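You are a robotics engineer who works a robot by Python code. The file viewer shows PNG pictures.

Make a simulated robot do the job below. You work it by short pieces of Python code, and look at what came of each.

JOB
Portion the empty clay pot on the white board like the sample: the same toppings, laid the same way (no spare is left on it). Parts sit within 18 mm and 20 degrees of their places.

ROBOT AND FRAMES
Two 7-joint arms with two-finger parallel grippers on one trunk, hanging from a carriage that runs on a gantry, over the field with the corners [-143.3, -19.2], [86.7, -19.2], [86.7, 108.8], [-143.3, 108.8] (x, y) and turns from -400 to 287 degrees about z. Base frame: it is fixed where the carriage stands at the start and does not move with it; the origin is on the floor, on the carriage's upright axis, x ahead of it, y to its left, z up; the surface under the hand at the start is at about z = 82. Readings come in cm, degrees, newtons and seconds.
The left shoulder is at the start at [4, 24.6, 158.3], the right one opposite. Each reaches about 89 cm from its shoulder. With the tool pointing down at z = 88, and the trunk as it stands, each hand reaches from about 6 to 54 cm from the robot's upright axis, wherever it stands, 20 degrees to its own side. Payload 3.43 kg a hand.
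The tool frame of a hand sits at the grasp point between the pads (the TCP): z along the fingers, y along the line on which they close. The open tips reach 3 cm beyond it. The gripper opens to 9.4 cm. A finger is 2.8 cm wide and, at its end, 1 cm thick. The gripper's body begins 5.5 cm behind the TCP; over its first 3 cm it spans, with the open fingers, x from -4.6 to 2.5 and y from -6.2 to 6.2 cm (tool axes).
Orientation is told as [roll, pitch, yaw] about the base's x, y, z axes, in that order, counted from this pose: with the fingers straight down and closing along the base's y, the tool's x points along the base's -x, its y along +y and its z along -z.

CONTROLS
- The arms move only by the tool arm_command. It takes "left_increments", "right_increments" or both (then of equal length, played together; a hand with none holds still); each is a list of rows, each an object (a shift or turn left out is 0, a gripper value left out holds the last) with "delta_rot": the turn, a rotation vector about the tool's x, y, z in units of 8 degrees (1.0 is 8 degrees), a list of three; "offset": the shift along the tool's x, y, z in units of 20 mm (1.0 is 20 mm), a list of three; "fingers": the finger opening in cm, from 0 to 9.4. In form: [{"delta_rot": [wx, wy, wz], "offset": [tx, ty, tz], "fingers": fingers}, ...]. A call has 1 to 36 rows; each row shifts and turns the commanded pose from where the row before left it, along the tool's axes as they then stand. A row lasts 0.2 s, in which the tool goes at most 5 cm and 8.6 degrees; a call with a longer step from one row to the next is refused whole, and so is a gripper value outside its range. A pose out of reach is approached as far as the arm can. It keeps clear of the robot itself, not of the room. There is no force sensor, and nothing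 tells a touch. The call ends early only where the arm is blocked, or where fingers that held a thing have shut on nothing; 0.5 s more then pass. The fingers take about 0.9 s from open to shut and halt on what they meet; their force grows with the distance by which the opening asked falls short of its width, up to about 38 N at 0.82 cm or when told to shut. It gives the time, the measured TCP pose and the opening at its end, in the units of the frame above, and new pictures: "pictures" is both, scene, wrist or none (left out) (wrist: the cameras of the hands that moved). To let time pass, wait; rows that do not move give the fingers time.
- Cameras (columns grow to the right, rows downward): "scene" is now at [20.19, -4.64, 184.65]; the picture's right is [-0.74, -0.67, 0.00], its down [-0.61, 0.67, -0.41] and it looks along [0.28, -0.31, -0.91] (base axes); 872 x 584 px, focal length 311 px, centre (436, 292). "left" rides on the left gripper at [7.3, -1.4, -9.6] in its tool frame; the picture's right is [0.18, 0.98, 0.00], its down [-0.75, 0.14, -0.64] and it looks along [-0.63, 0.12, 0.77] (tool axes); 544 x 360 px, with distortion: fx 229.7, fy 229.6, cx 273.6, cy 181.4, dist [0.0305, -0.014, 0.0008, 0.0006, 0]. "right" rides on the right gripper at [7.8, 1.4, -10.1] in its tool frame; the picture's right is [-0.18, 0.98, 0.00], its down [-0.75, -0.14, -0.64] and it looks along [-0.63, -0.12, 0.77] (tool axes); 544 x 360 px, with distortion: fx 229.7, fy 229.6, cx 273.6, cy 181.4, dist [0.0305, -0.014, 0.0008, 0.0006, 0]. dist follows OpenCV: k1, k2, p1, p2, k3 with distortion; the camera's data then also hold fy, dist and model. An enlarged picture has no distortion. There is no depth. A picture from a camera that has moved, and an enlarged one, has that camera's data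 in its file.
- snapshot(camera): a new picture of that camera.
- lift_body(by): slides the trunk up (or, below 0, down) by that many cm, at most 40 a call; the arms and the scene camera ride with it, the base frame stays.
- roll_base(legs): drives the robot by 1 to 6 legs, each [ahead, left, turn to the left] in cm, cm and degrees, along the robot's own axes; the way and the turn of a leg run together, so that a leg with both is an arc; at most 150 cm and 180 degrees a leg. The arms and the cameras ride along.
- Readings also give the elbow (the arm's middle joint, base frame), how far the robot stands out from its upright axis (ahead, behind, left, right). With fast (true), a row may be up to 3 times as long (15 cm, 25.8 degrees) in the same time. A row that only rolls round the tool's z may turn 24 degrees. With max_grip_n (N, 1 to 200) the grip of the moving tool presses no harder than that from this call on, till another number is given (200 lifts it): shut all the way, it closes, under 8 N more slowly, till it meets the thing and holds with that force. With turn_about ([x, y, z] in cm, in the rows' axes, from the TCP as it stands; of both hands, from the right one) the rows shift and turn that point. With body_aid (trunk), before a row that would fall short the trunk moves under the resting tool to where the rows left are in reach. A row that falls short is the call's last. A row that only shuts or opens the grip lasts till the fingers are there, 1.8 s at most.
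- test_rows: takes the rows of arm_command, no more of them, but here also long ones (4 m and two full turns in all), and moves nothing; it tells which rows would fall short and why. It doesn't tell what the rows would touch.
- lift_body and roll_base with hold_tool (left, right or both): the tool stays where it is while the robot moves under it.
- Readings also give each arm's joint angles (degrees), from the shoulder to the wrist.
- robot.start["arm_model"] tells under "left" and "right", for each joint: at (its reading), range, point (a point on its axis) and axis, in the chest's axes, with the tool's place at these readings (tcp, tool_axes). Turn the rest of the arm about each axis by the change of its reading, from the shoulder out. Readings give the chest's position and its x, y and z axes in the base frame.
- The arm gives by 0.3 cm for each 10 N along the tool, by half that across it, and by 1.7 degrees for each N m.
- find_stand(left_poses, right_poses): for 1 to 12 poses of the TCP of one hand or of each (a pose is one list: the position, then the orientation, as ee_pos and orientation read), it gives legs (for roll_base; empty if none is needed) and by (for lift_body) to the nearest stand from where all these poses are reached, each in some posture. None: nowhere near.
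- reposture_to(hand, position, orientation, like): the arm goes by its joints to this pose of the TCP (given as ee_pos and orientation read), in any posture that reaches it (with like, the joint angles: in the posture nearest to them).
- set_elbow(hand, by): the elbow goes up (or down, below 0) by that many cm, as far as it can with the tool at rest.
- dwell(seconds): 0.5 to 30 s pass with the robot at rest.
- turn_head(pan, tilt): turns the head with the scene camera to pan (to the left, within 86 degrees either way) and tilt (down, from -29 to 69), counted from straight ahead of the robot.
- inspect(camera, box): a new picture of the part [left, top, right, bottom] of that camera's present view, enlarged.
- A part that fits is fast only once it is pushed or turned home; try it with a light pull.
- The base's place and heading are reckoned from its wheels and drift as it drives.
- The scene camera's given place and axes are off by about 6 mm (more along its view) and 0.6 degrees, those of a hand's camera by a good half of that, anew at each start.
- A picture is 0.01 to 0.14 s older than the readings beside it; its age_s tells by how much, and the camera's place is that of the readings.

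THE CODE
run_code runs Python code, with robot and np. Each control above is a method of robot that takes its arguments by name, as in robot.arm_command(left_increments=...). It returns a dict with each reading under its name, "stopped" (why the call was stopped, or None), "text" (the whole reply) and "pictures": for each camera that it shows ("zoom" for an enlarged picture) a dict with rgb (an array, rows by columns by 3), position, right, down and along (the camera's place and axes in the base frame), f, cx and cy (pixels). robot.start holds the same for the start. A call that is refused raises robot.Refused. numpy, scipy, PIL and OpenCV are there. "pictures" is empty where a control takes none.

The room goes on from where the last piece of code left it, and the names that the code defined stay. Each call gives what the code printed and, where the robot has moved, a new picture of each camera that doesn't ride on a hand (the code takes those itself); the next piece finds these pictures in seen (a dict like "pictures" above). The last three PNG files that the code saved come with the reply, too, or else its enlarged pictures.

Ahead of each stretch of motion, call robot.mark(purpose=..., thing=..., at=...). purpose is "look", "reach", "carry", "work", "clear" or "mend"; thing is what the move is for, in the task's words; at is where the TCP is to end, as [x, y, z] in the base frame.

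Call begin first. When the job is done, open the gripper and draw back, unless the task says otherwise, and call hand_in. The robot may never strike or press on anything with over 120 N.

Request:
begin()

```text
The code runs in /workdir/runs/start0.
t: 0.0
left_ee_pos: [39.16, -2.81, 111.59]
left_orientation: [0.0, 0.0, 0.0]
left_finger_gap: 9.4
left_joint angles: [7.0, -6.5, -36.1, 93.7, -4.5, -103.3, 41.0]
left_elbow: [10.65, 18.95, 125.43]
right_ee_pos: [21.21, -33.02, 111.31]
right_orientation: [0.0, 0.0, 0.0]
right_finger_gap: 9.38
right_joint angles: [-35.4, -0.8, 8.4, 132.1, 31.1, -98.1, -38.2]
right_elbow: [-13.12, -24.47, 128.92]
trunk travel left (down, up): [-73.6, 4.5]
robot x, y, heading: [0.28, -0.05, -0.2]
stands out: [44.5, 20.0, 31.0, 39.2]
chest position: [0.0, 0.05, 158.34]
chest axes: [[1.0, 0.0, 0.0], [0.0, 1.0, 0.0], [0.0, 0.0, 1.0]]
head pan, tilt: [-47.9, 65.5]
at 0 s; pictures: scene
```

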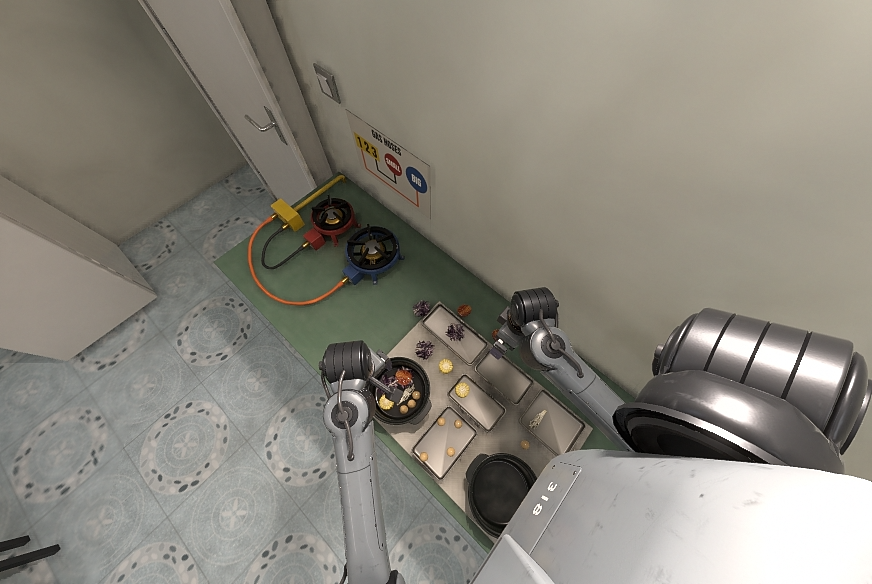

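```python
print(robot.start.keys())
print(robot.start['arm_model'])
r=robot.inspect(camera='scene', box=[360,285,620,545])
z=r['pictures']['zoom']; print({k:v for k,v in z.items() if k!='rgb'}, z['rgb'].shape)
from PIL import Image
Image.fromarray(z['rgb']).save('a.png')
for h in ['left','right']:
    p=robot.snapshot(camera=h)['pictures'][h]
    print({k:v for k,v in p.items() if k!='rgb'})
    Image.fromarray(p['rgb']).save(h+'.png')
```

```text
dict_keys(['stopped', 'text', 't', 'left_ee_pos', 'left_orientation', 'left_finger_gap', 'left_joint angles', 'left_elbow', 'right_ee_pos', 'right_orientation', 'right_finger_gap', 'right_joint angles', 'right_elbow', 'trunk travel left (down, up)', 'robot x, y, heading', 'stands out', 'chest position', 'chest axes', 'head pan, tilt', 'pictures', 'arm_model'])
{'left': {'at': [7.05, -6.47, -36.07, 93.74, -4.51, -103.28, 40.95], 'range': [[-66.0, 170.0], [-23.0, 147.0], [-147.0, 147.0], [2.0, 144.0], [-84.0, 84.0], [-115.0, 115.0], [-172.0, 172.0]], 'point': [[4.0, 17.32, 0.0], [4.0, 24.62, 0.0], [5.24, 23.47, -10.02], [10.61, 18.97, -32.89], [33.36, 2.18, -29.45], [39.1, -2.8, -27.65], [39.1, -2.8, -33.15]], 'axis': [[0.0, -1.0, 0.0], [0.9924, 0.0, 0.1227], [-0.122, 0.1127, 0.9861], [-0.5956, -0.8031, 0.0181], [-0.1736, 0.1506, 0.9732], [-0.6554, -0.7553, 0.0], [0.0, 0.0001, 1.0]], 'slides': [False, False, False, False, False, False, False], 'tcp': [39.1, -2.8, -46.65], 'tool_axes': [[-1.0, 0.0, 0.0], [0.0, 1.0, -0.0001], [0.0, -0.0001, -1.0]]}, 'right': {'at': [-35.42, -0.85, 8.38, 132.13, 31.14, -98.06, -38.22], 'range': [[-66.0, 170.0], [-23.0, 147.0], [-147.0, 147.0], [2.0, 144.0], [-84.0, 84.0], [-115.0, 115.0], [-172.0, 172.0]], 'point': [[4.0, -17.32, 0.0], [4.0, -24.62, 0.0], [-1.89, -24.47, -8.28], [-13.11, -24.57, -29.4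], [15.13, -28.18, -29.1], [21.21, -32.97, -28.01], [21.21, -32.97, -33.51]], 'axis': [[0.0, -1.0, 0.0], [-0.815, 0.0, 0.5795], [-0.5795, 0.0148, -0.8149], [-0.1272, -0.9892, 0.0725], [0.1102, -0.0868, -0.9901], [-0.6187, -0.7857, 0.0], [0.0, 0.0, -1.0]], 'slides': [False, False, False, False, False, False, False], 'tcp': [21.21, -32.97, -47.01], 'tool_axes': [[-1.0, 0.0, 0.0], [0.0, 1.0, 0.0], [0.0, 0.0, -1.0]]}}
{'position': array([ 20.19,  -4.64, 184.65]), 'right': array([-0.7416, -0.6708,  0.    ]), 'down': array([-0.6103,  0.6747, -0.415 ]), 'along': array([ 0.2784, -0.3078, -0.9098]), 'f': 698.8, 'cx': 314.7, 'cy': 15.7, 'age_s': 0.019} (584, 872, 3)
{'position': array([ 31.7 ,  -4.29, 121.2 ]), 'right': array([-1.832e-01,  9.831e-01, -7.000e-04]), 'down': array([0.7532, 0.1408, 0.6426]), 'along': array([ 0.6319,  0.1172, -0.7662]), 'f': 229.7, 'cx': 273.6, 'cy': 181.4, 'fy': 229.6, 'dist': array([ 0.0305, -0.014 ,  0.0008,  0.0006,  0.    ]), 'model': 'radial', 'age_s': 0.038}
{'position': array([ 13.46, -31.51, 121.33]), 'right': array([0.1858, 0.9826, 0.0025]), 'down': array([ 0.7526, -0.1439,  0.6425]), 'along': array([ 0.6317, -0.1175, -0.7663]), 'f': 229.7, 'cx': 273.6, 'cy': 181.4, 'fy': 229.6, 'dist': array([ 0.0305, -0.014 ,  0.0008,  0.0006,  0.    ]), 'model': 'radial', 'age_s': 0.05}
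at 0 s; pictures: a.png, left.png, right.png
```

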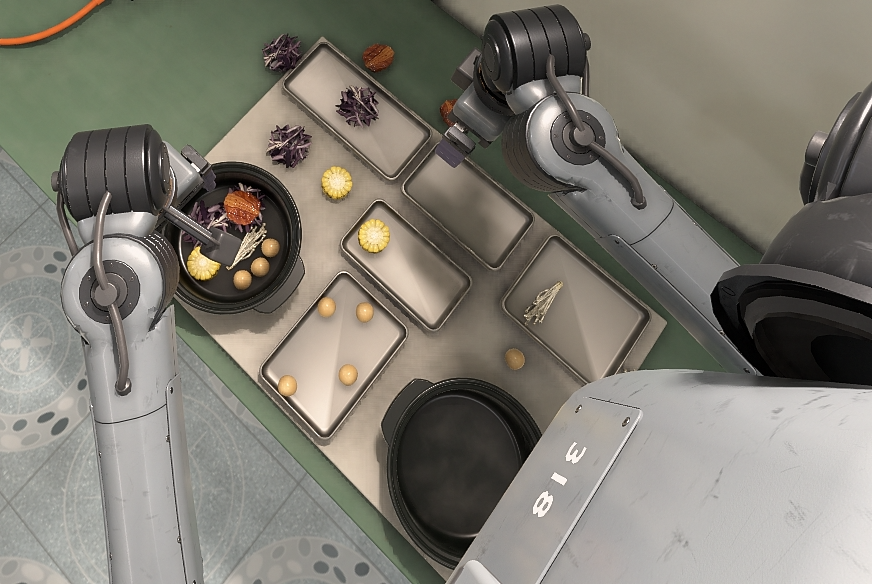

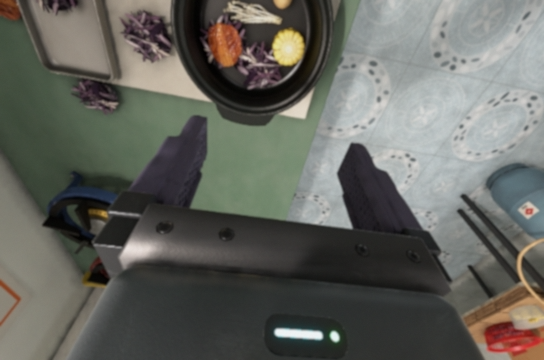

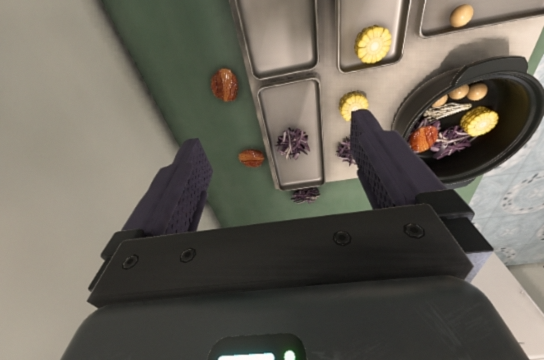

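```python
def zoom(cam, box, name=None):
    r=robot.inspect(camera=cam, box=box)
    z=r['pictures']['zoom']
    if name: Image.fromarray(z['rgb']).save(name)
    return z
zs=zoom('scene',[365,350,455,430],'a.png')
zl=zoom('left',[160,0,350,126],'b.png')
zr=zoom('right',[380,50,544,190],'c.png')
for z in (zs,zl,zr): print({k:v for k,v in z.items() if k!='rgb'}, z['rgb'].shape)
```

```text
{'position': array([ 20.19,  -4.64, 184.65]), 'right': array([-0.7416, -0.6708,  0.    ]), 'down': array([-0.6103,  0.6747, -0.415 ]), 'along': array([ 0.2784, -0.3078, -0.9098]), 'f': 2271.1, 'cx': 625.8, 'cy': -423.4, 'age_s': 0.019} (584, 872, 3)
{'position': array([ 31.7 ,  -4.29, 121.2 ]), 'right': array([-1.832e-01,  9.831e-01, -7.000e-04]), 'down': array([0.7532, 0.1408, 0.6426]), 'along': array([ 0.6319,  0.1172, -0.7662]), 'f': 661.4, 'cx': 325.0, 'cy': 516.8, 'age_s': 0.038} (358, 544, 3)
{'position': array([ 13.46, -31.51, 121.33]), 'right': array([0.1858, 0.9826, 0.0025]), 'down': array([ 0.7526, -0.1439,  0.6425]), 'along': array([ 0.6317, -0.1175, -0.7663]), 'f': 593.8, 'cx': -174.6, 'cy': 336.3, 'age_s': 0.05} (358, 544, 3)
at 0 s; pictures: a.png, b.png, c.png
```

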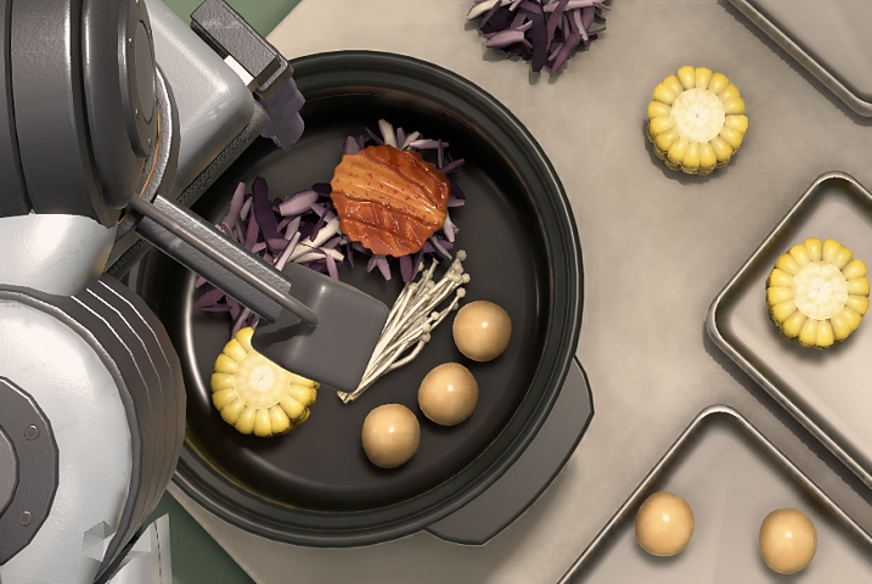

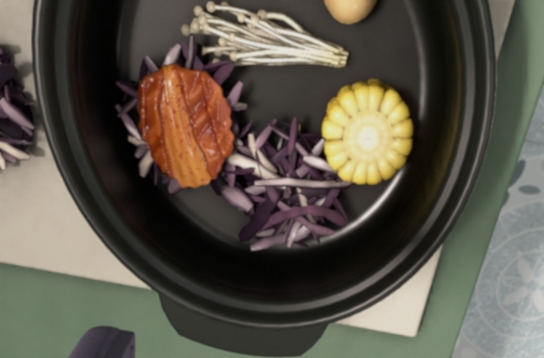

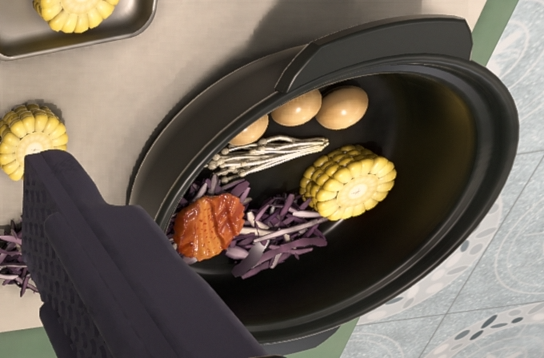

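```python
import cv2
def ray(p,u,v):
    if 'dist' in p and p.get('dist') is not None:
        K=np.array([[p['f'],0,p['cx']],[0,p.get('fy',p['f']),p['cy']],[0,0,1]])
        x,y=cv2.undistortPoints(np.array([[[u,v]]],float),K,np.array(p['dist'],float))[0,0]
    else:
        x=(u-p['cx'])/p['f']; y=(v-p['cy'])/p['f']
    d=np.array(p['along'])+x*np.array(p['right'])+y*np.array(p['down'])
    return np.array(p['position'],float), d/np.linalg.norm(d)
def onz(p,u,v,z):
    o,d=ray(p,u,v); return o+d*(z-o[2])/d[2]
def proj(p,P):
    P=np.asarray(P,float); d=P-np.array(p['position'])
    x=d@np.array(p['right']); y=d@np.array(p['down']); w=d@np.array(p['along'])
    x=x/w;y=y/w
    if 'dist' in p and p.get('dist') is not None:
        k1,k2,p1,p2,k3=p['dist']; r2=x*x+y*y; s=1+k1*r2+k2*r2*r2+k3*r2**3
        x,y=x*s+2*p1*x*y+p2*(r2+2*x*x), y*s+p1*(r2+2*y*y)+2*p2*x*y
    return np.stack([p['cx']+p['f']*x,p['cy']+p.get('fy',p['f'])*y],-1)
def tri(obs):
    A=np.zeros((3,3));b=np.zeros(3);R=[]
    for p,u,v in obs:
        o,d=ray(p,u,v);M=np.eye(3)-np.outer(d,d);A+=M;b+=M@o;R.append((o,M))
    X=np.linalg.solve(A,b)
    return X,[round(float(np.linalg.norm(M@(X-o))),2) for o,M in R]
def ortho(p,z,x0,x1,y0,y1,s=20,grid=5):
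    # picture: x to the right, y up
    xs=np.arange(x0,x1,1/s);ys=np.arange(y1,y0,-1/s)
    X,Y=np.meshgrid(xs,ys);uv=proj(p,np.stack([X,Y,np.full_like(X,z)],-1)).astype(np.float32)
    im=cv2.remap(np.ascontiguousarray(p['rgb']),uv[...,0],uv[...,1],cv2.INTER_CUBIC)
    if grid:
        for gx in np.arange(np.ceil(x0/grid)*grid,x1,grid):
            c=int(round((gx-x0)*s));cv2.line(im,(c,0),(c,8),(0,255,255),1);cv2.putText(im,'%g'%gx,(c+2,20),0,0.4,(0,255,255),1)
            for gy in np.arange(np.ceil(y0/grid)*grid,y1,grid):
                r_=int(round((y1-gy)*s));cv2.drawMarker(im,(c,r_),(0,255,255),cv2.MARKER_CROSS,5,1)
        for gy in np.arange(np.ceil(y0/grid)*grid,y1,grid):
            r_=int(round((y1-gy)*s));cv2.putText(im,'%g'%gy,(2,r_-2),0,0.4,(0,255,255),1)
    return im
def save(im,n): Image.fromarray(im).save(n)
np.set_printoptions(precision=2,suppress=True)
zall=zoom('scene',[330,280,660,560])
save(ortho(zall,83,-15,55,-55,15,s=14),'a.png')
ze=zoom('scene',[450,440,570,545],'b.png')
z2=zoom('scene',[400,290,520,380],'c.png')
print('corn top',tri([(zs,263,377),(zl,369,137),(zr,356,188)]))
print('meat',tri([(zs,390,199),(zl,185,127),(zr,210,226)]))
print('ball3',tri([(zs,390,435),(zr,342,107)]))
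print('enoki root',tri([(zs,345,398),(zl,346,58),(zr,327,143)]))
```

```text
corn top (array([37.22, -1.05, 85.8 ]), [0.11, 0.32, 0.35])
meat (array([38.43, -9.64, 85.69]), [0.15, 0.3, 0.3])
ball3 (array([31.72, -2.99, 84.86]), [0.15, 0.15])
enoki root (array([34.47, -2.7 , 84.19]), [0.18, 0.39, 0.31])
at 0 s; pictures: a.png, b.png, c.png
```

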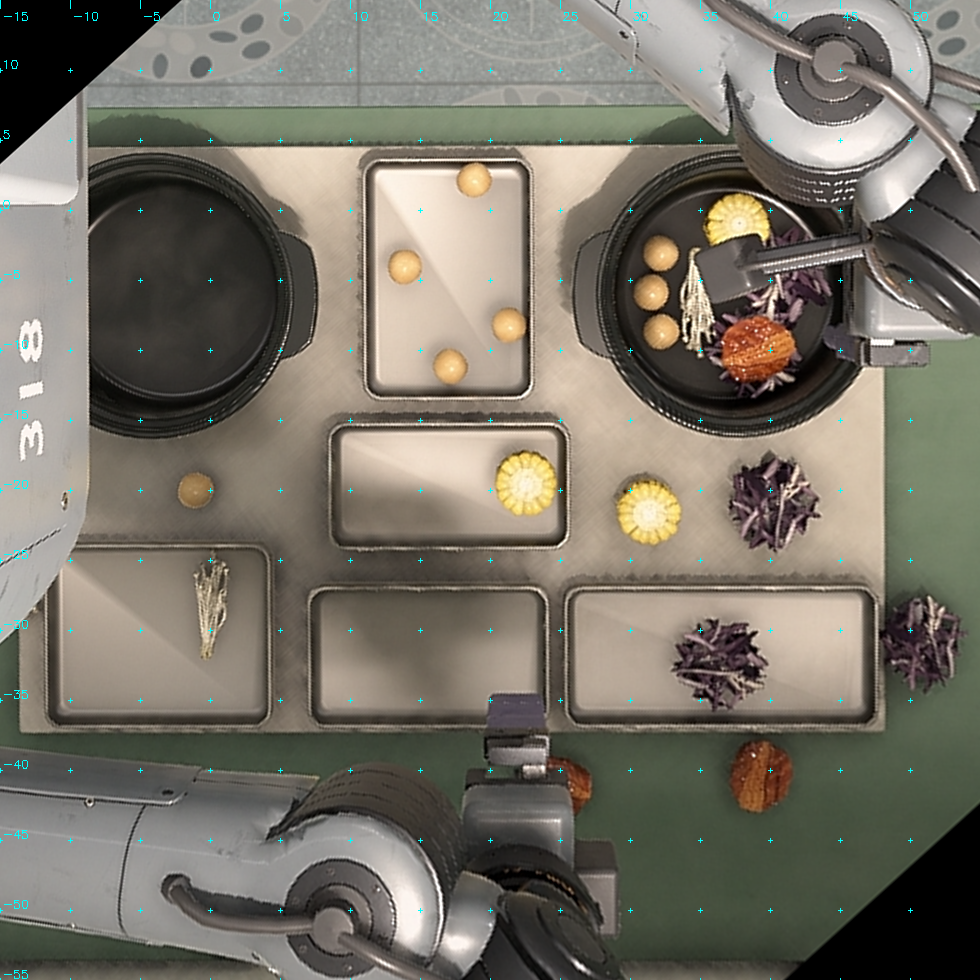

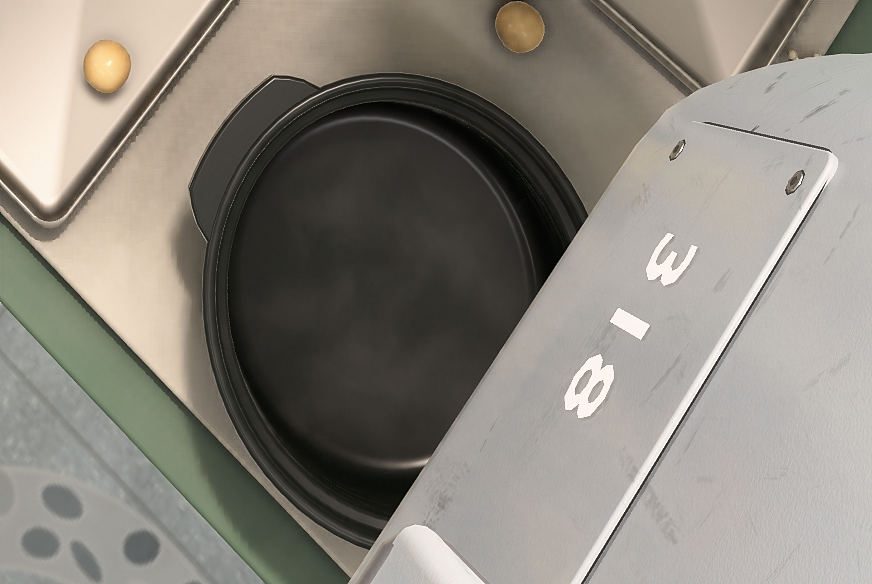

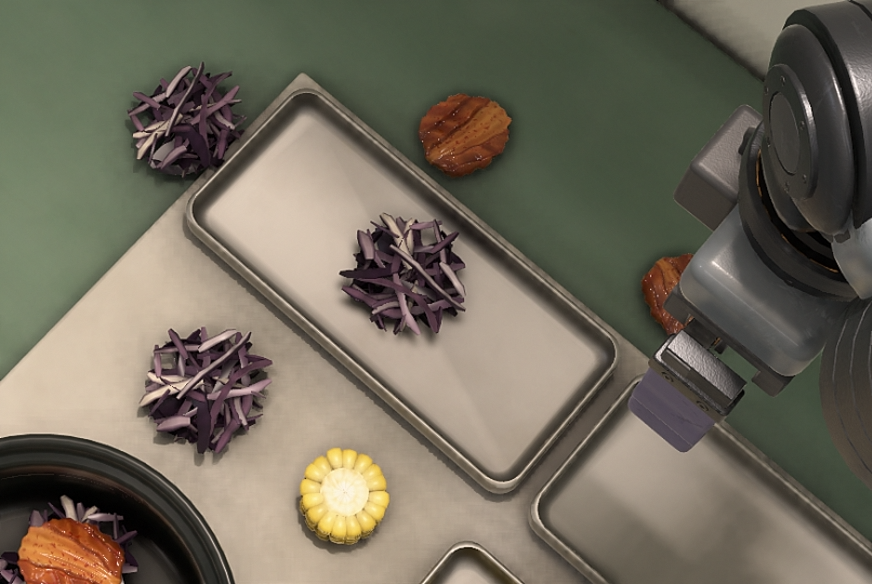

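```python
S0=robot.start['pictures']['scene']
L0=robot.snapshot(camera='left')['pictures']['left']
R0=robot.snapshot(camera='right')['pictures']['right']
def zoom_at(cam,p,P,mag=6):
    H,W=p['rgb'].shape[:2]
    u,v=proj(p,P);w=W/mag/2;h=H/mag/2
    u=min(max(u,w),W-w);v=min(max(v,h),H-h)
    return zoom(cam,[int(u-w),int(v-h),int(u+w),int(v+h)])
def tile(cam,p,P,half=4.5,s=36,mag=6,label=''):
    z=zoom_at(cam,p,P,mag)
    im=ortho(z,P[2],P[0]-half,P[0]+half,P[1]-half,P[1]+half,s=s,grid=0)[:int(2*half*s),:int(2*half*s)].copy()
    cv2.putText(im,label,(3,14),0,0.5,(0,255,255),1)
    return im,z
T=[];Z={}
for n,c,p,P in [('smeatL','left',L0,[38.4,-9.6,85.7]),('smeatS','scene',S0,[38.4,-9.6,85.7]),('m1R','right',R0,[25,-41,82.7]),('m2S','scene',S0,[39.4,-40.5,82.7]),
                ('scabL','left',L0,[41,-4.6,84.5]),('cab1','scene',S0,[40.1,-20.8,84]),('cab2','scene',S0,[36.3,-32.2,84]),('cab3','scene',S0,[50.8,-30.8,83.5])]:
    im,z=tile(c,p,P,label=n,mag=6 if c=='scene' else 4.5);T.append(im);Z[n]=z
save(np.vstack([np.hstack(T[:4]),np.hstack(T[4:])]),'a.png')
zr2=zoom('right',[190,0,500,215],'b.png')
```

```text
at 0 s; pictures: a.png, b.png
```

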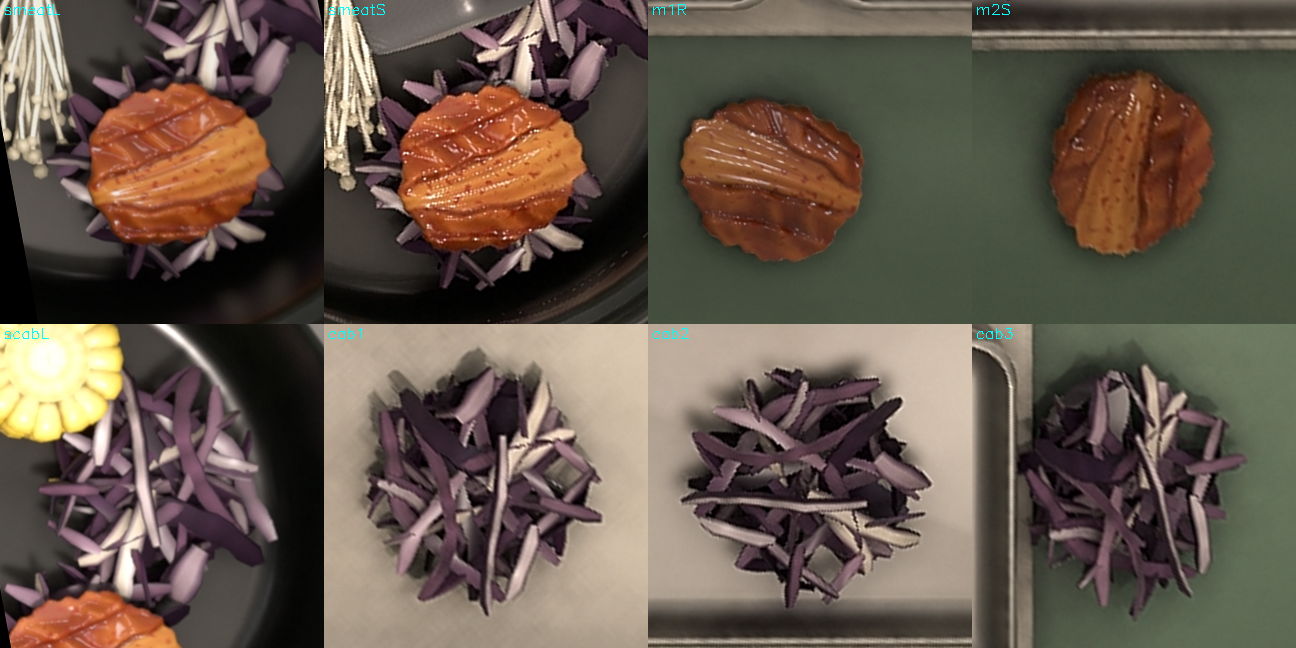

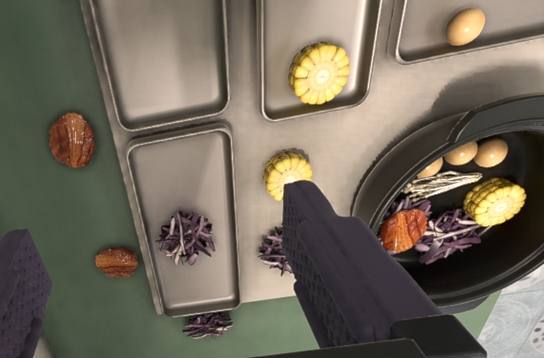

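```python
from scipy.optimize import least_squares
def circ(P):
    P=np.array(P)[:,:2];A=np.c_[2*P,np.ones(len(P))];s=np.linalg.lstsq(A,(P**2).sum(1),rcond=None)[0];r=np.sqrt(s[2]+s[0]**2+s[1]**2)
    return s[:2],round(r,2),round(float(np.std(np.linalg.norm(P-s[:2],axis=1))),3)
rs=[(300,57),(350,50),(420,61),(500,101),(560,171),(583,260),(575,355),(520,455),(430,527),(340,546),(250,529),(190,487)]
rl=[(33,20),(36,100),(60,170),(110,245),(160,291),(250,326),(330,321),(400,285),(450,232),(485,160),(496,80),(489,10)]
rr=[(128,190),(150,140),(200,95),(260,62),(490,70),(517,115),(512,175),(470,235),(400,290),(320,330),(270,343)]
re=[(390,73),(450,83),(520,125),(575,190),(320,88),(250,145),(208,240),(204,310),(230,400),(290,490),(355,545)]
for z in [86,87,88,89,90,91]:
    print(z,[circ([onz(p,u,v,z) for u,v in pts]) for p,pts in [(zs,rs),(zl,rl),(zr,rr[4:]),(ze,re)]])
save(np.hstack([ortho(zs,89,24,50,-19,7,s=20),ortho(zl,89,24,50,-19,7,s=20),ortho(zr,89,24,50,-19,7,s=20)]),'a.png')
print('corn tray',tri([(zs,818,289),(zr2,322,76)]))
print('ball',tri([(zs,787,541),(zr2,466,27)]))
print('m2',tri([(z2,465,134),(zr2,116,263)]))
print('cab2',tri([(z2,403,274),(zr2,187,238)]))
print('board corner',tri([(z2,303,72),(zr2,157,315)]))
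```

```text
86 [(array([37.11, -6.04]), np.float64(9.91), 0.066), (array([37.43, -5.95]), np.float64(10.39), 0.057), (array([39.01, -2.45]), np.float64(10.66), 0.146), (array([-3.49, -6.15]), np.float64(9.84), 0.105)]
87 [(array([36.94, -6.02]), np.float64(9.81), 0.066), (array([37.27, -5.9 ]), np.float64(10.1), 0.055), (array([38.29, -3.27]), np.float64(10.36), 0.142), (array([-3.25, -6.13]), np.float64(9.75), 0.104)]
88 [(array([36.76, -6.01]), np.float64(9.71), 0.065), (array([37.1 , -5.85]), np.float64(9.8), 0.054), (array([37.57, -4.09]), np.float64(10.06), 0.138), (array([-3.01, -6.12]), np.float64(9.65), 0.103)]
89 [(array([36.59, -5.99]), np.float64(9.61), 0.064), (array([36.94, -5.8 ]), np.float64(9.51), 0.052), (array([36.84, -4.92]), np.float64(9.76), 0.134), (array([-2.77, -6.1 ]), np.float64(9.55), 0.102)]
90 [(array([36.42, -5.98]), np.float64(9.51), 0.064), (array([36.78, -5.76]), np.float64(9.21), 0.05), (array([36.12, -5.74]), np.float64(9.46), 0.13), (array([-2.53, -6.09]), np.float64(9.45), 0.101)]
91 [(array([36.25, -5.96]), np.float64(9.41), 0.063), (array([36.61, -5.71]), np.float64(8.92), 0.049), (array([35.4 , -6.56]), np.float64(9.15), 0.126), (array([-2.29, -6.07]), np.float64(9.35), 0.1)]
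corn tray (array([ 22.3 , -19.16,  85.25]), [0.23, 0.23])
ball (array([ 18.54, -11.07,  89.89]), [1.34, 1.34])
m2 (array([ 39.49, -41.14,  81.03]), [0.05, 0.05])
cab2 (array([ 36.38, -32.05,  83.22]), [0.12, 0.12])
board corner (array([ 48.3 , -37.59,  81.92]), [0.01, 0.01])
at 0 s; pictures: a.png
```

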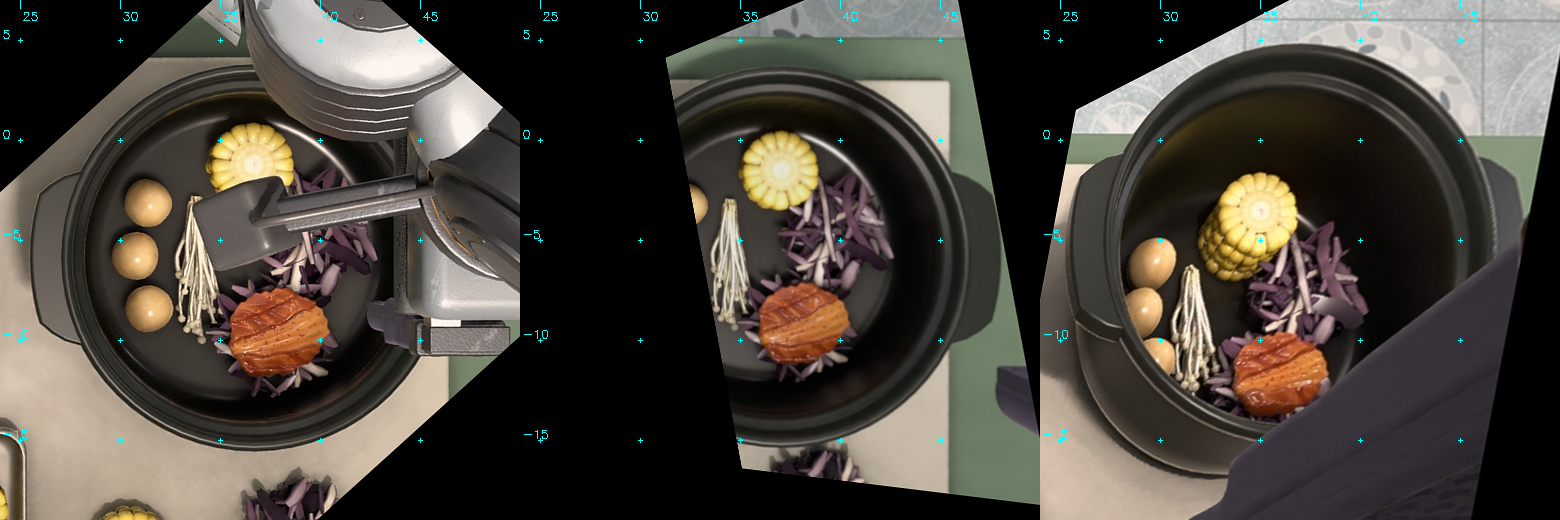

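```python
from scipy.spatial.transform import Rotation as Rot, Slerp
AM=robot.start['arm_model']
R00=np.diag([-1.,1,-1])
def Rrpy(o): return Rot.from_euler('xyz',o,degrees=True).as_matrix()@R00
def fk(h,q):
    m=AM[h];R=np.eye(3);t=np.zeros(3);pts=[]
    for i in range(7):
        a=np.array(m['axis'][i]);a=a/np.linalg.norm(a);p=np.array(m['point'][i])
        pts.append(R@p+t)
        Ri=Rot.from_rotvec(a*np.radians(q[i]-m['at'][i])).as_matrix()
        t=R@(p-Ri@p)+t;R=R@Ri
    return R@np.array(m['tcp'])+t,R@np.array(m['tool_axes']).T,np.array(pts)
def ik(h,P,o,stand,q0=None):
    m=AM[h];lo,hi=np.array(m['range']).T
    Rc=Rot.from_euler('z',stand[2],degrees=True).as_matrix();c=np.array([stand[0],stand[1],stand[3]])
    Pl=Rc.T@(np.array(P)-c);Rl=Rc.T@Rrpy(o)
    q0=np.array(m['at'] if q0 is None else q0)
    def f(q):
        p,R,_=fk(h,q);return np.r_[p-Pl,30*Rot.from_matrix(R@Rl.T).as_rotvec(),0.002*(q-q0)[:6]]
    s=least_squares(f,q0,bounds=(lo,hi));return s.x,np.linalg.norm(s.fun[:6]),Rc@fk(h,s.x)[2][3]+c
for st in [(4,14,-90,144.3),(6,13,-90,146.3)]:
    print(st)
    for h,P in [('left',[40,-21,85]),('left',[36,-32,85]),('left',[25,-41,84.5]),('left',[39.5,-41,84.5]),('left',[-2,-1,86]),('left',[-2,-1,97]),('left',[-1,-10,86]),('right',[17,-11,85]),('right',[14,-4,85]),('right',[14,-4,97]),('right',[-8,-6,86]),('right',[-8,-3,98]),('right',[0,-28,85])]:
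        q,e,el=ik(h,P,[0,0,-90],st);print(h,P,q.round(0),round(e,2),el.round(0))
for n,u,v,z in [('b1',390,435,84.2),('b2',448,393,84.2),('b3',482,330,84.2),('corn',263,377,85.8),('kim',390,199,85.5),('root',345,398,83.5),('head',445,262,83.5)]:
    print(n,onz(zs,u,v,z)[:2]-[36.5,-5.99])
```

```text
(4, 14, -90, 144.3)
left [40, -21, 85] [ -9.  -4.  19.  95.   4. -85. -23.] 0.0 [ 28.  12. 110.]
left [36, -32, 85] [  7.   1.  10.  77.  -0. -84. -10.] 0.0 [ 30.   3. 111.]
left [25, -41, 84.5] [ 24.  -1.  -4.  53.  -4. -77.   8.] 0.0 [ 28.  -7. 115.]
left [39.5, -41, 84.5] [ 26.   6.  10.  49.  -6. -76.  -6.] 0.0 [ 33.  -7. 115.]
left [-2, -1, 86] [ -3.  10. -68.  97. -10. -86.  79.] 0.0 [ 32.  11. 110.]
left [-2, -1, 97] [  -8.    8.  -63.  114.  -15. -104.   78.] 0.0 [ 31.  13. 111.]
left [-1, -10, 86] [ -3.   5. -55.  92.  -8. -87.  62.] 0.0 [ 29.  10. 110.]
right [17, -11, 85] [  2.  -9. -62.  75.  24. -83.  39.] 0.0 [-13.   8. 111.]
right [14, -4, 85] [ -3.   1. -70.  86.  23. -84.  48.] 0.0 [-18.  10. 110.]
right [14, -4, 97] [  -2.    2.  -66.  107.   -5. -104.   71.] 0.0 [-19.  10. 110.]
right [-8, -6, 86] [-26.  16. -38. 111.  27. -81.  14.] 0.0 [-28.  22. 113.]
right [-8, -3, 98] [-30.  24. -36. 135.  -4. -97.  46.] 0.0 [-32.  24. 116.]
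right [0, -28, 85] [  6.  -7. -29.  75.  22. -83.   8.] 0.0 [-15.   4. 111.]
(6, 13, -90, 146.3)
left [40, -21, 85] [-11.  -4.  17.  93.   1. -81. -18.] 0.0 [ 29.  13. 112.]
left [36, -32, 85] [  5.   1.   7.  76.  -2. -81.  -5.] 0.0 [ 32.   3. 113.]
left [25, -41, 84.5] [ 24.  -1.  -7.  50.  -5. -74.  12.] 0.0 [ 29.  -7. 117.]
left [39.5, -41, 84.5] [ 24.   6.   8.  48.  -6. -73.  -3.] 0.0 [ 34.  -8. 117.]
left [-2, -1, 86] [ -1.   7. -72.  91.  -8. -83.  80.] 0.0 [ 32.   9. 112.]
left [-2, -1, 97] [  -6.    7.  -67.  109.  -16. -101.   82.] 0.0 [ 32.  11. 112.]
left [-1, -10, 86] [ -1.   3. -58.  86.  -6. -83.  65.] 0.0 [ 30.   8. 112.]
right [17, -11, 85] [ -1.  -8. -61.  75.  28. -79.  33.] 0.0 [-11.   8. 113.]
right [14, -4, 85] [ -6.   2. -69.  86.  31. -80.  38.] 0.0 [-17.  11. 112.]
right [14, -4, 97] [  -4.    6.  -66.  108.   -4. -101.   71.] 0.0 [-19.  10. 112.]
right [-8, -6, 86] [-31.   9. -30. 109.  35. -75.  -4.] 0.0 [-22.  24. 116.]
right [-8, -3, 98] [-33.  26. -34. 134.   1. -92.  41.] 0.0 [-32.  24. 119.]
right [0, -28, 85] [  4.  -6. -26.  74.  23. -80.   4.] 0.0 [-13.   4. 113.]
b1 [-4.56  2.94]
b2 [-5.21  0.14]
b3 [-4.52 -2.63]
corn [0.71 4.83]
kim [ 1.92 -3.81]
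root [-2.06  3.18]
head [-1.33 -3.61]
at 0 s; pictures: none, as the robot has not moved
```

```python
robot.mark(purpose='reach',thing='stand facing the board with the toppings',at=[2.2,-25.2,111.6])
r=robot.roll_base(legs=[[-1.2,8.6,-50]])
print(r['text'])
```

```text
t: 2.6
left_ee_pos: [26.46, -23.1, 111.69]
left_orientation: [-0.1, 0.1, -48.3]
left_finger_gap: 9.4
left_joint angles: [7.1, -6.5, -36.1, 93.7, -4.5, -103.3, 41.0]
left_elbow: [23.79, 12.71, 125.33]
right_ee_pos: [-8.1, -29.77, 111.35]
right_orientation: [0.0, 0.0, -48.2]
right_finger_gap: 9.38
right_joint angles: [-35.4, -0.9, 8.4, 132.1, 31.1, -98.0, -38.2]
right_elbow: [-24.63, 1.64, 129.0]
trunk travel left (down, up): [-73.6, 4.5]
robot x, y, heading: [2.14, 7.86, -48.3]
stands out: [44.6, 20.0, 31.0, 39.2]
chest position: [2.53, 7.96, 158.25]
chest axes: [[0.6651, -0.7467, 0.0001], [0.7467, 0.6651, 0.0], [-0.0001, 0.0, 1.0]]
head pan, tilt: [-47.9, 65.5]
at 3 s; pictures: scene
```

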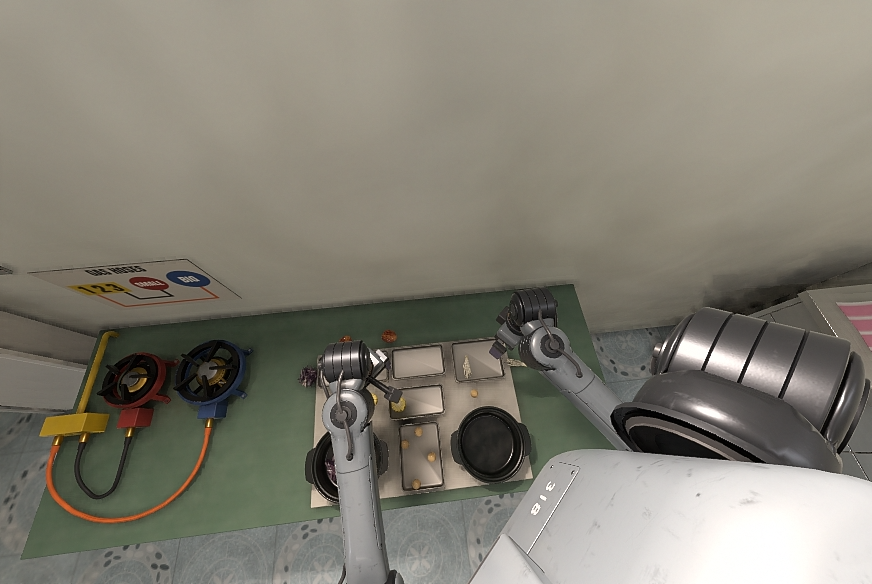

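```python
S1=seen['scene']
z1e=zoom_at('scene',S1,[-2.6,-6,86]); z1k=zoom_at('scene',S1,[-6,-28,83]); z1m=zoom_at('scene',S1,[28,-38,82]); z1b=zoom_at('scene',S1,[17,-5,83])
save(z1k['rgb'],'a.png')
def leg_to(r,x,y,hd):
    x0,y0,h0=r['robot x, y, heading'];th=np.radians(hd-h0)
    d=Rot.from_euler('z',-np.radians(h0)-th/2).apply([x-x0,y-y0,0])[:2]/np.sinc(th/2/np.pi)
    return [float(d[0]),float(d[1]),float(hd-h0)]
r=robot.roll_base(legs=[leg_to(r,5,14,-90)])
robot.mark(purpose='look',thing='sample pot and empty pot',at=r['left_ee_pos'])
r=robot.turn_head(pan=10,tilt=69)
print(r['text'])
```

```text
t: 6.8
left_ee_pos: [2.08, -25.06, 111.69]
left_orientation: [-0.1, -0.1, -90.8]
left_finger_gap: 9.4
left_joint angles: [7.1, -6.5, -36.1, 93.7, -4.5, -103.3, 41.0]
left_elbow: [24.45, 3.0, 125.42]
right_ee_pos: [-27.96, -6.73, 111.32]
right_orientation: [0.1, 0.0, -90.8]
right_finger_gap: 9.38
right_joint angles: [-35.4, -0.9, 8.4, 132.1, 31.1, -98.1, -38.2]
right_elbow: [-18.94, 27.64, 128.98]
trunk travel left (down, up): [-73.6, 4.5]
robot x, y, heading: [5.62, 13.9, -90.7]
stands out: [44.5, 20.0, 31.0, 39.2]
chest position: [5.21, 14.02, 158.39]
chest axes: [[-0.0148, -0.9999, 0.0], [0.9999, -0.0148, 0.0], [0.0, 0.0, 1.0]]
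head pan, tilt: [10.1, 68.7]
at 7 s; pictures: scene, a.png
```

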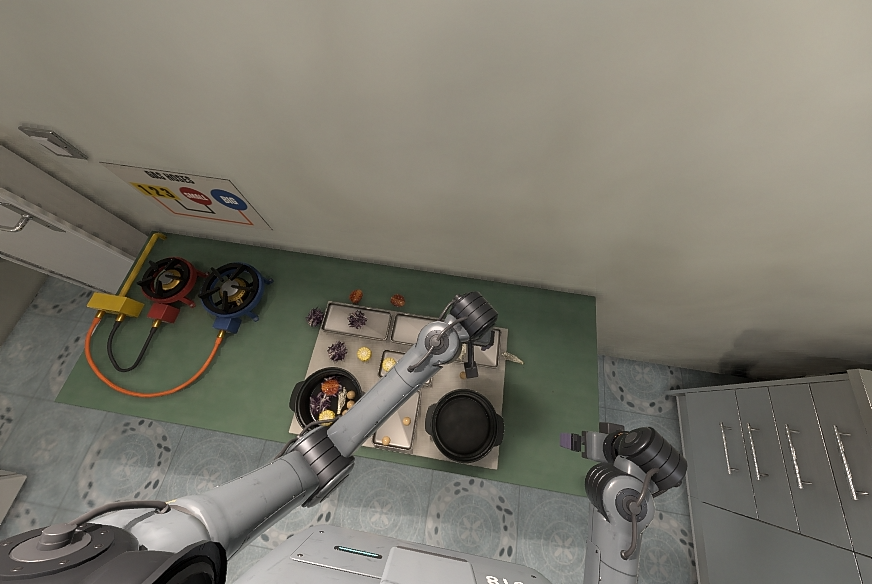

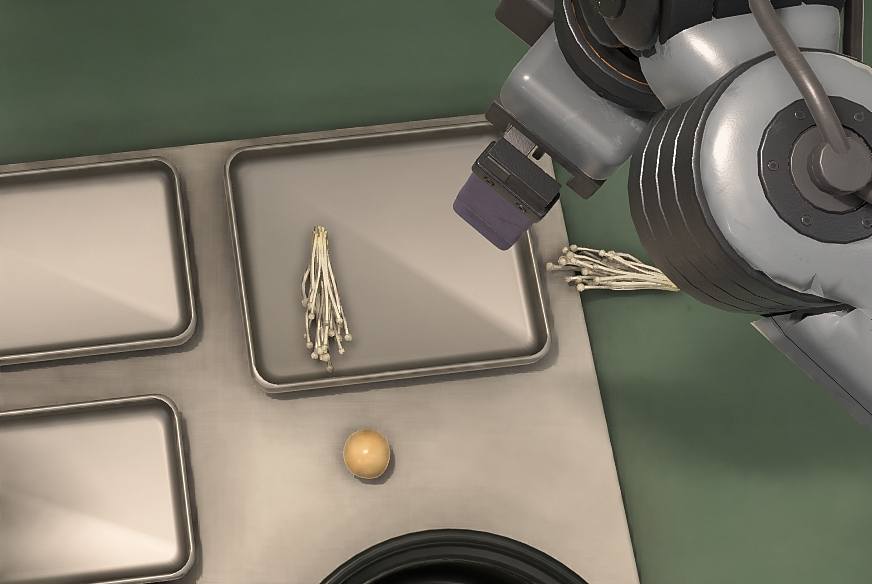

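```python
S2=seen['scene'];print(S2['position'])
z2s=zoom_at('scene',S2,[36.5,-6,86]); z2e=zoom_at('scene',S2,[-2.6,-6,86]); z2c=zoom_at('scene',S2,[35,-30,83]); z2b=zoom_at('scene',S2,[17,-8,83])
save(np.hstack([ortho(z2e,84,-15.6,10.4,-19,7,s=28),ortho(z2s,84,23.5,49.5,-19,7,s=28)]),'a.png')
save(ortho(z2c,83.5,18,56,-46,-14,s=26),'b.png')
L2=robot.snapshot(camera='left')['pictures']['left']; R2=robot.snapshot(camera='right')['pictures']['right']
save(np.hstack([L2['rgb'],R2['rgb']]),'c.png')
```

```text
[  5.98  -7.72 184.31]
at 7 s; pictures: a.png, b.png, c.png
```

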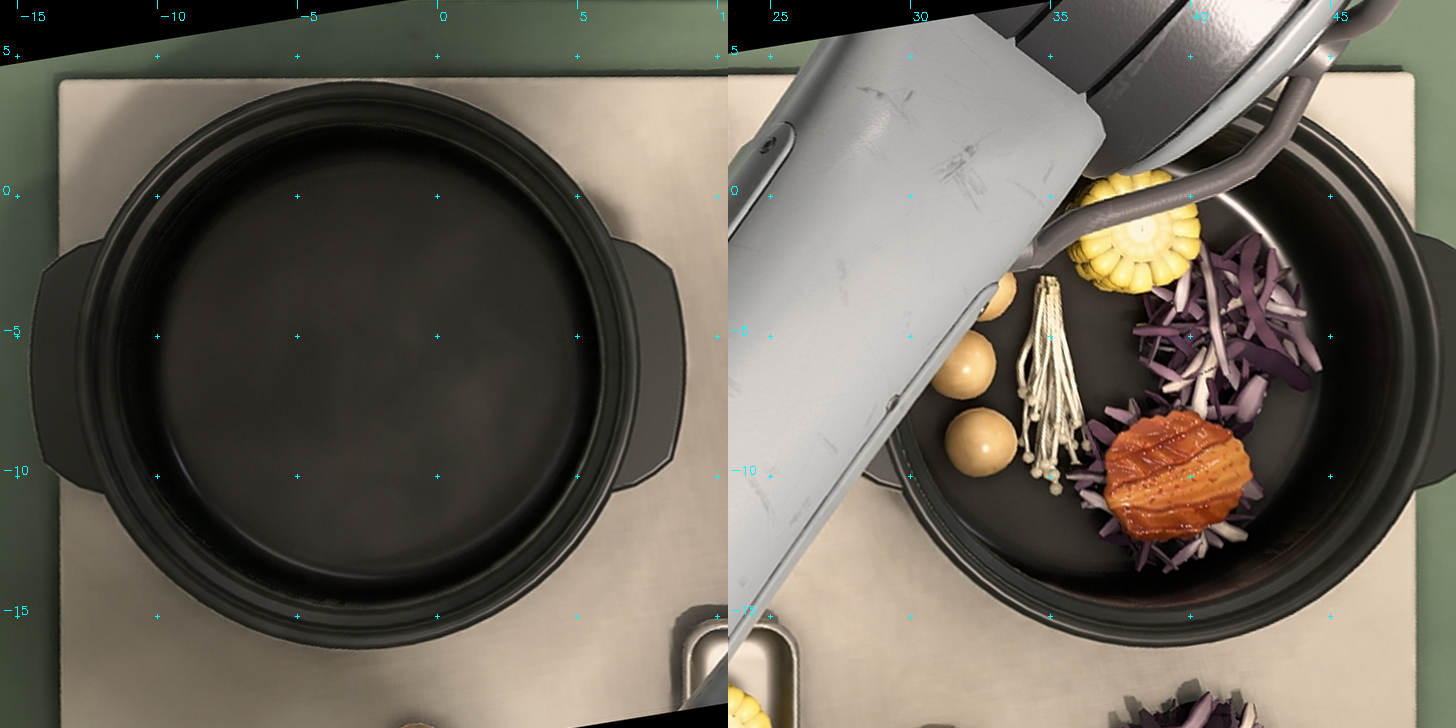

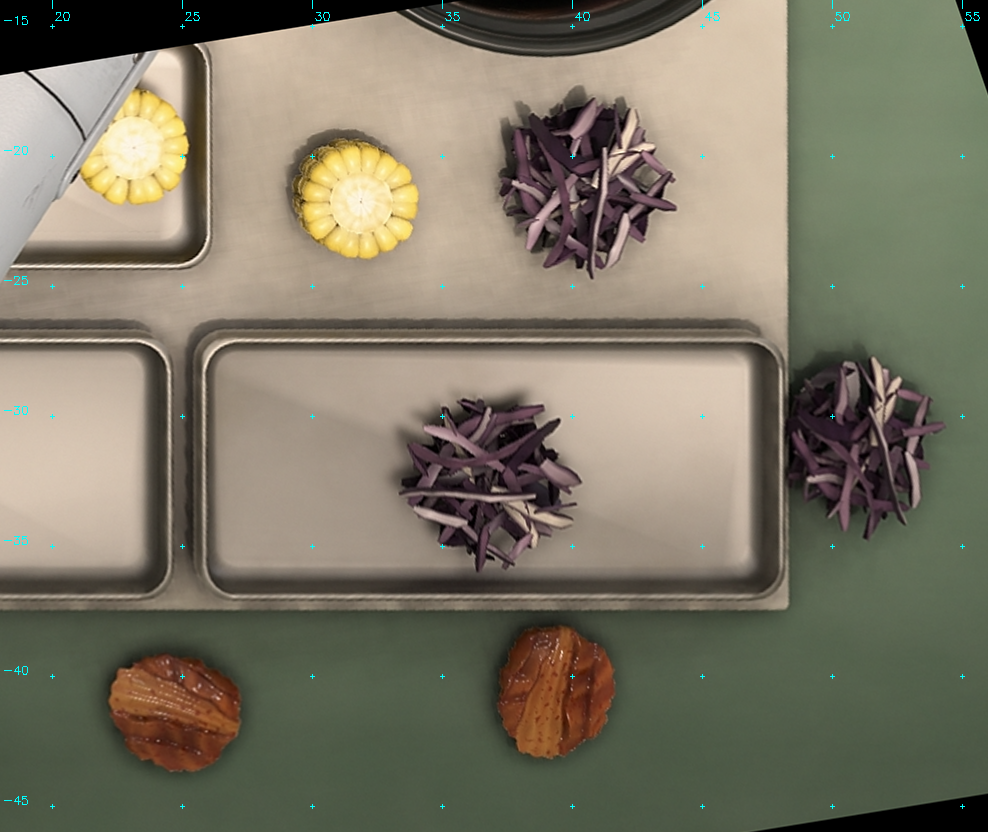

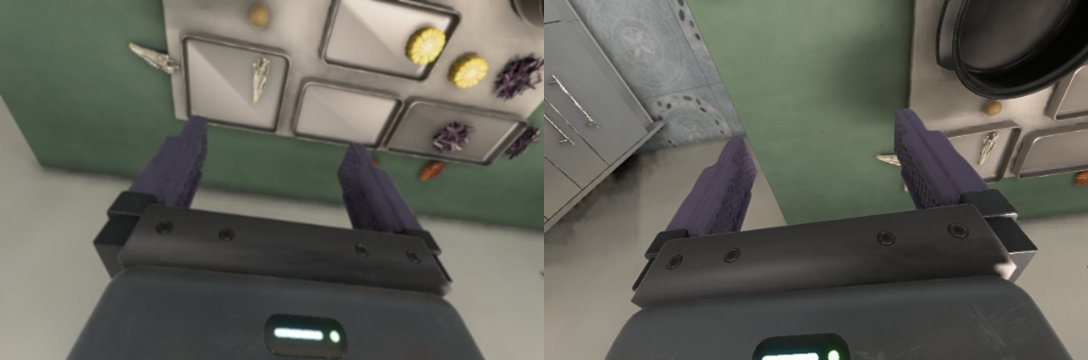

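```python
r2=r
def pose(r,h): return np.array(r[h+'_ee_pos'],float),Rrpy(r[h+'_orientation'])
def intool(p,r,h):
    t,R=pose(r,h);q=dict(p);q['position']=R.T@(np.array(p['position'])-t)
    for k in ('right','down','along'): q[k]=R.T@np.array(p[k])
    return q
F={}
ims=[]
for h,p in (('left',L2),('right',R2)):
    pt=intool(p,r,h);print(h,pt['position'],np.round(pt['right'],4).tolist(),np.round(pt['down'],4).tolist(),np.round(pt['along'],4).tolist())
    row=[]
    for s in (-1,1):
        z=intool(zoom_at(h,pt,[0,s*5,1.8],5),r,h);F[h,s]=z
        im=z['rgb'].copy()
        for x in (-1.4,1.4):
            for y in (4.7,5.7):
                u,v=proj(z,[x,s*y,3]);cv2.drawMarker(im,(int(round(u)),int(round(v))),(0,255,0),cv2.MARKER_CROSS,7,1)
        im=(255*(im/255.)**0.65).astype(np.uint8)
        row.append(im)
    ims.append(np.hstack(row))
save(np.vstack(ims),'a.png');print(ims[0].shape)
```

```text
left [ 7.26 -1.52 -9.43] [0.1818, 0.9834, -0.0021] [-0.7542, 0.1381, -0.642] [-0.6311, 0.1183, 0.7667]
right [  7.93   1.44 -10.09] [-0.1858, 0.9826, 0.0015] [-0.7539, -0.1416, -0.6415] [-0.6301, -0.1204, 0.7671]
(358, 1088, 3)
at 7 s; pictures: a.png
```

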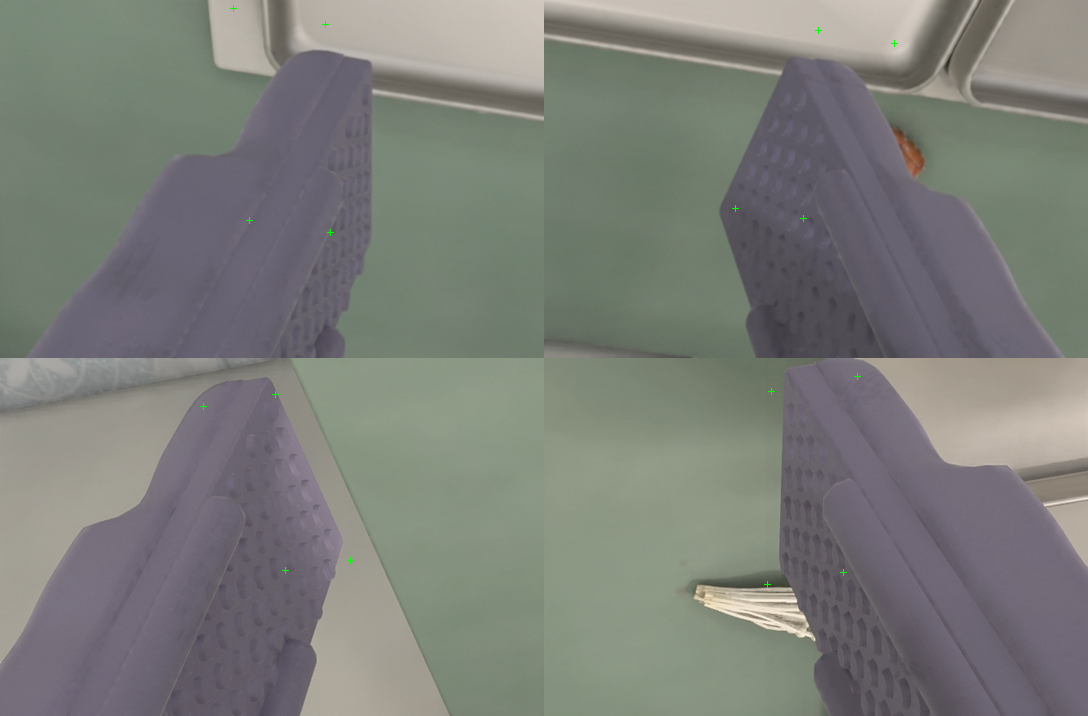

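```python
def tag(p,cam,stand): p['cam']=cam;p['stand']=stand;return p
for p in (zs,zall,ze,z2,Z['smeatS'],Z['m2S'],Z['cab1'],Z['cab2'],Z['cab3'],S0): tag(p,'scene',0)
for p in (zl,Z['smeatL'],Z['scabL'],L0): tag(p,'left',0)
for p in (zr,zr2,Z['m1R'],R0): tag(p,'right',0)
for p in (z1e,z1k,z1m,z1b): tag(p,'scene',1)
for p in (z2s,z2e,z2c,z2b,S2): tag(p,'scene',2)
tag(L2,'left',2);tag(R2,'right',2)
def zat(cam,p,P,mag=6): return tag(zoom_at(cam,p,P,mag),cam,2)
PT={'cornS':[37.2,-1.1,85.8],'cornT':[22.5,-19.3,85.3],'cornB':[31.3,-21.4,85.1],'ballB':[-1,-20,83.3],'ball1':[21.3,-8.2,83.6],'ballS3':[31.9,-3,84.2],
    'bc1':[48.4,-37.6,82],'bc2':[-13.8,-37.6,82],'bc3':[48.6,4.5,82],'rootT':[-0.4,-32,82.9],'kimS':[38.4,-9.8,85.5],'m1':[24.9,-41.8,82]}
l2a=zat('left',L2,[27,-21,85],4);l2b=zat('left',L2,[-3,-26,83],3);l2c=zat('left',L2,[-13.8,-37.6,82],5);r2a=zat('right',R2,[-1,-25,83],4)
z2f=zat('scene',S2,[-10,-30,83])
VW={'cornS':[zs,zl,zr,z2s],'cornT':[zs,zr2,z2c,l2a],'cornB':[zs,z2,z2c,l2a],'ballB':[ze,z1k,l2b,r2a],'ball1':[zs,zr2,z1b],'ballS3':[zs,zr],
    'bc1':[z2,zr2,z2c],'bc2':[zall,z2f,l2c],'bc3':[zl,z2s],'rootT':[zall,z1k,l2b,r2a],'kimS':[zs,zl,zr,z2s],'m1':[Z['m1R'],z1m,z2c]}
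def sheet(items,half=2.5,s=30,ncol=10):
    T=[]
    for lab,p,P in items:
        n=int(2*half*s);im=ortho(p,P[2],P[0]-half,P[0]+half+.1,P[1]-half-.1,P[1]+half,s=s,grid=0)[:n,:n].copy()
        cv2.putText(im,lab,(2,11),0,0.38,(0,255,255),1);cv2.drawMarker(im,(n//2,n//2),(255,0,0),cv2.MARKER_CROSS,7,1);im[0]=0;im[:,0]=0;T.append(im)
    while len(T)%ncol:T.append(np.zeros_like(T[0]))
    return np.vstack([np.hstack(T[i:i+ncol]) for i in range(0,len(T),ncol)])
items=[('%s %s%d'%(k,p['cam'][0],p['stand']),p,PT[k]) for k in VW for p in VW[k]]
save(sheet(items,half=2.5,s=40,ncol=7),'a.png')
```

```text
at 7 s; pictures: a.png
```

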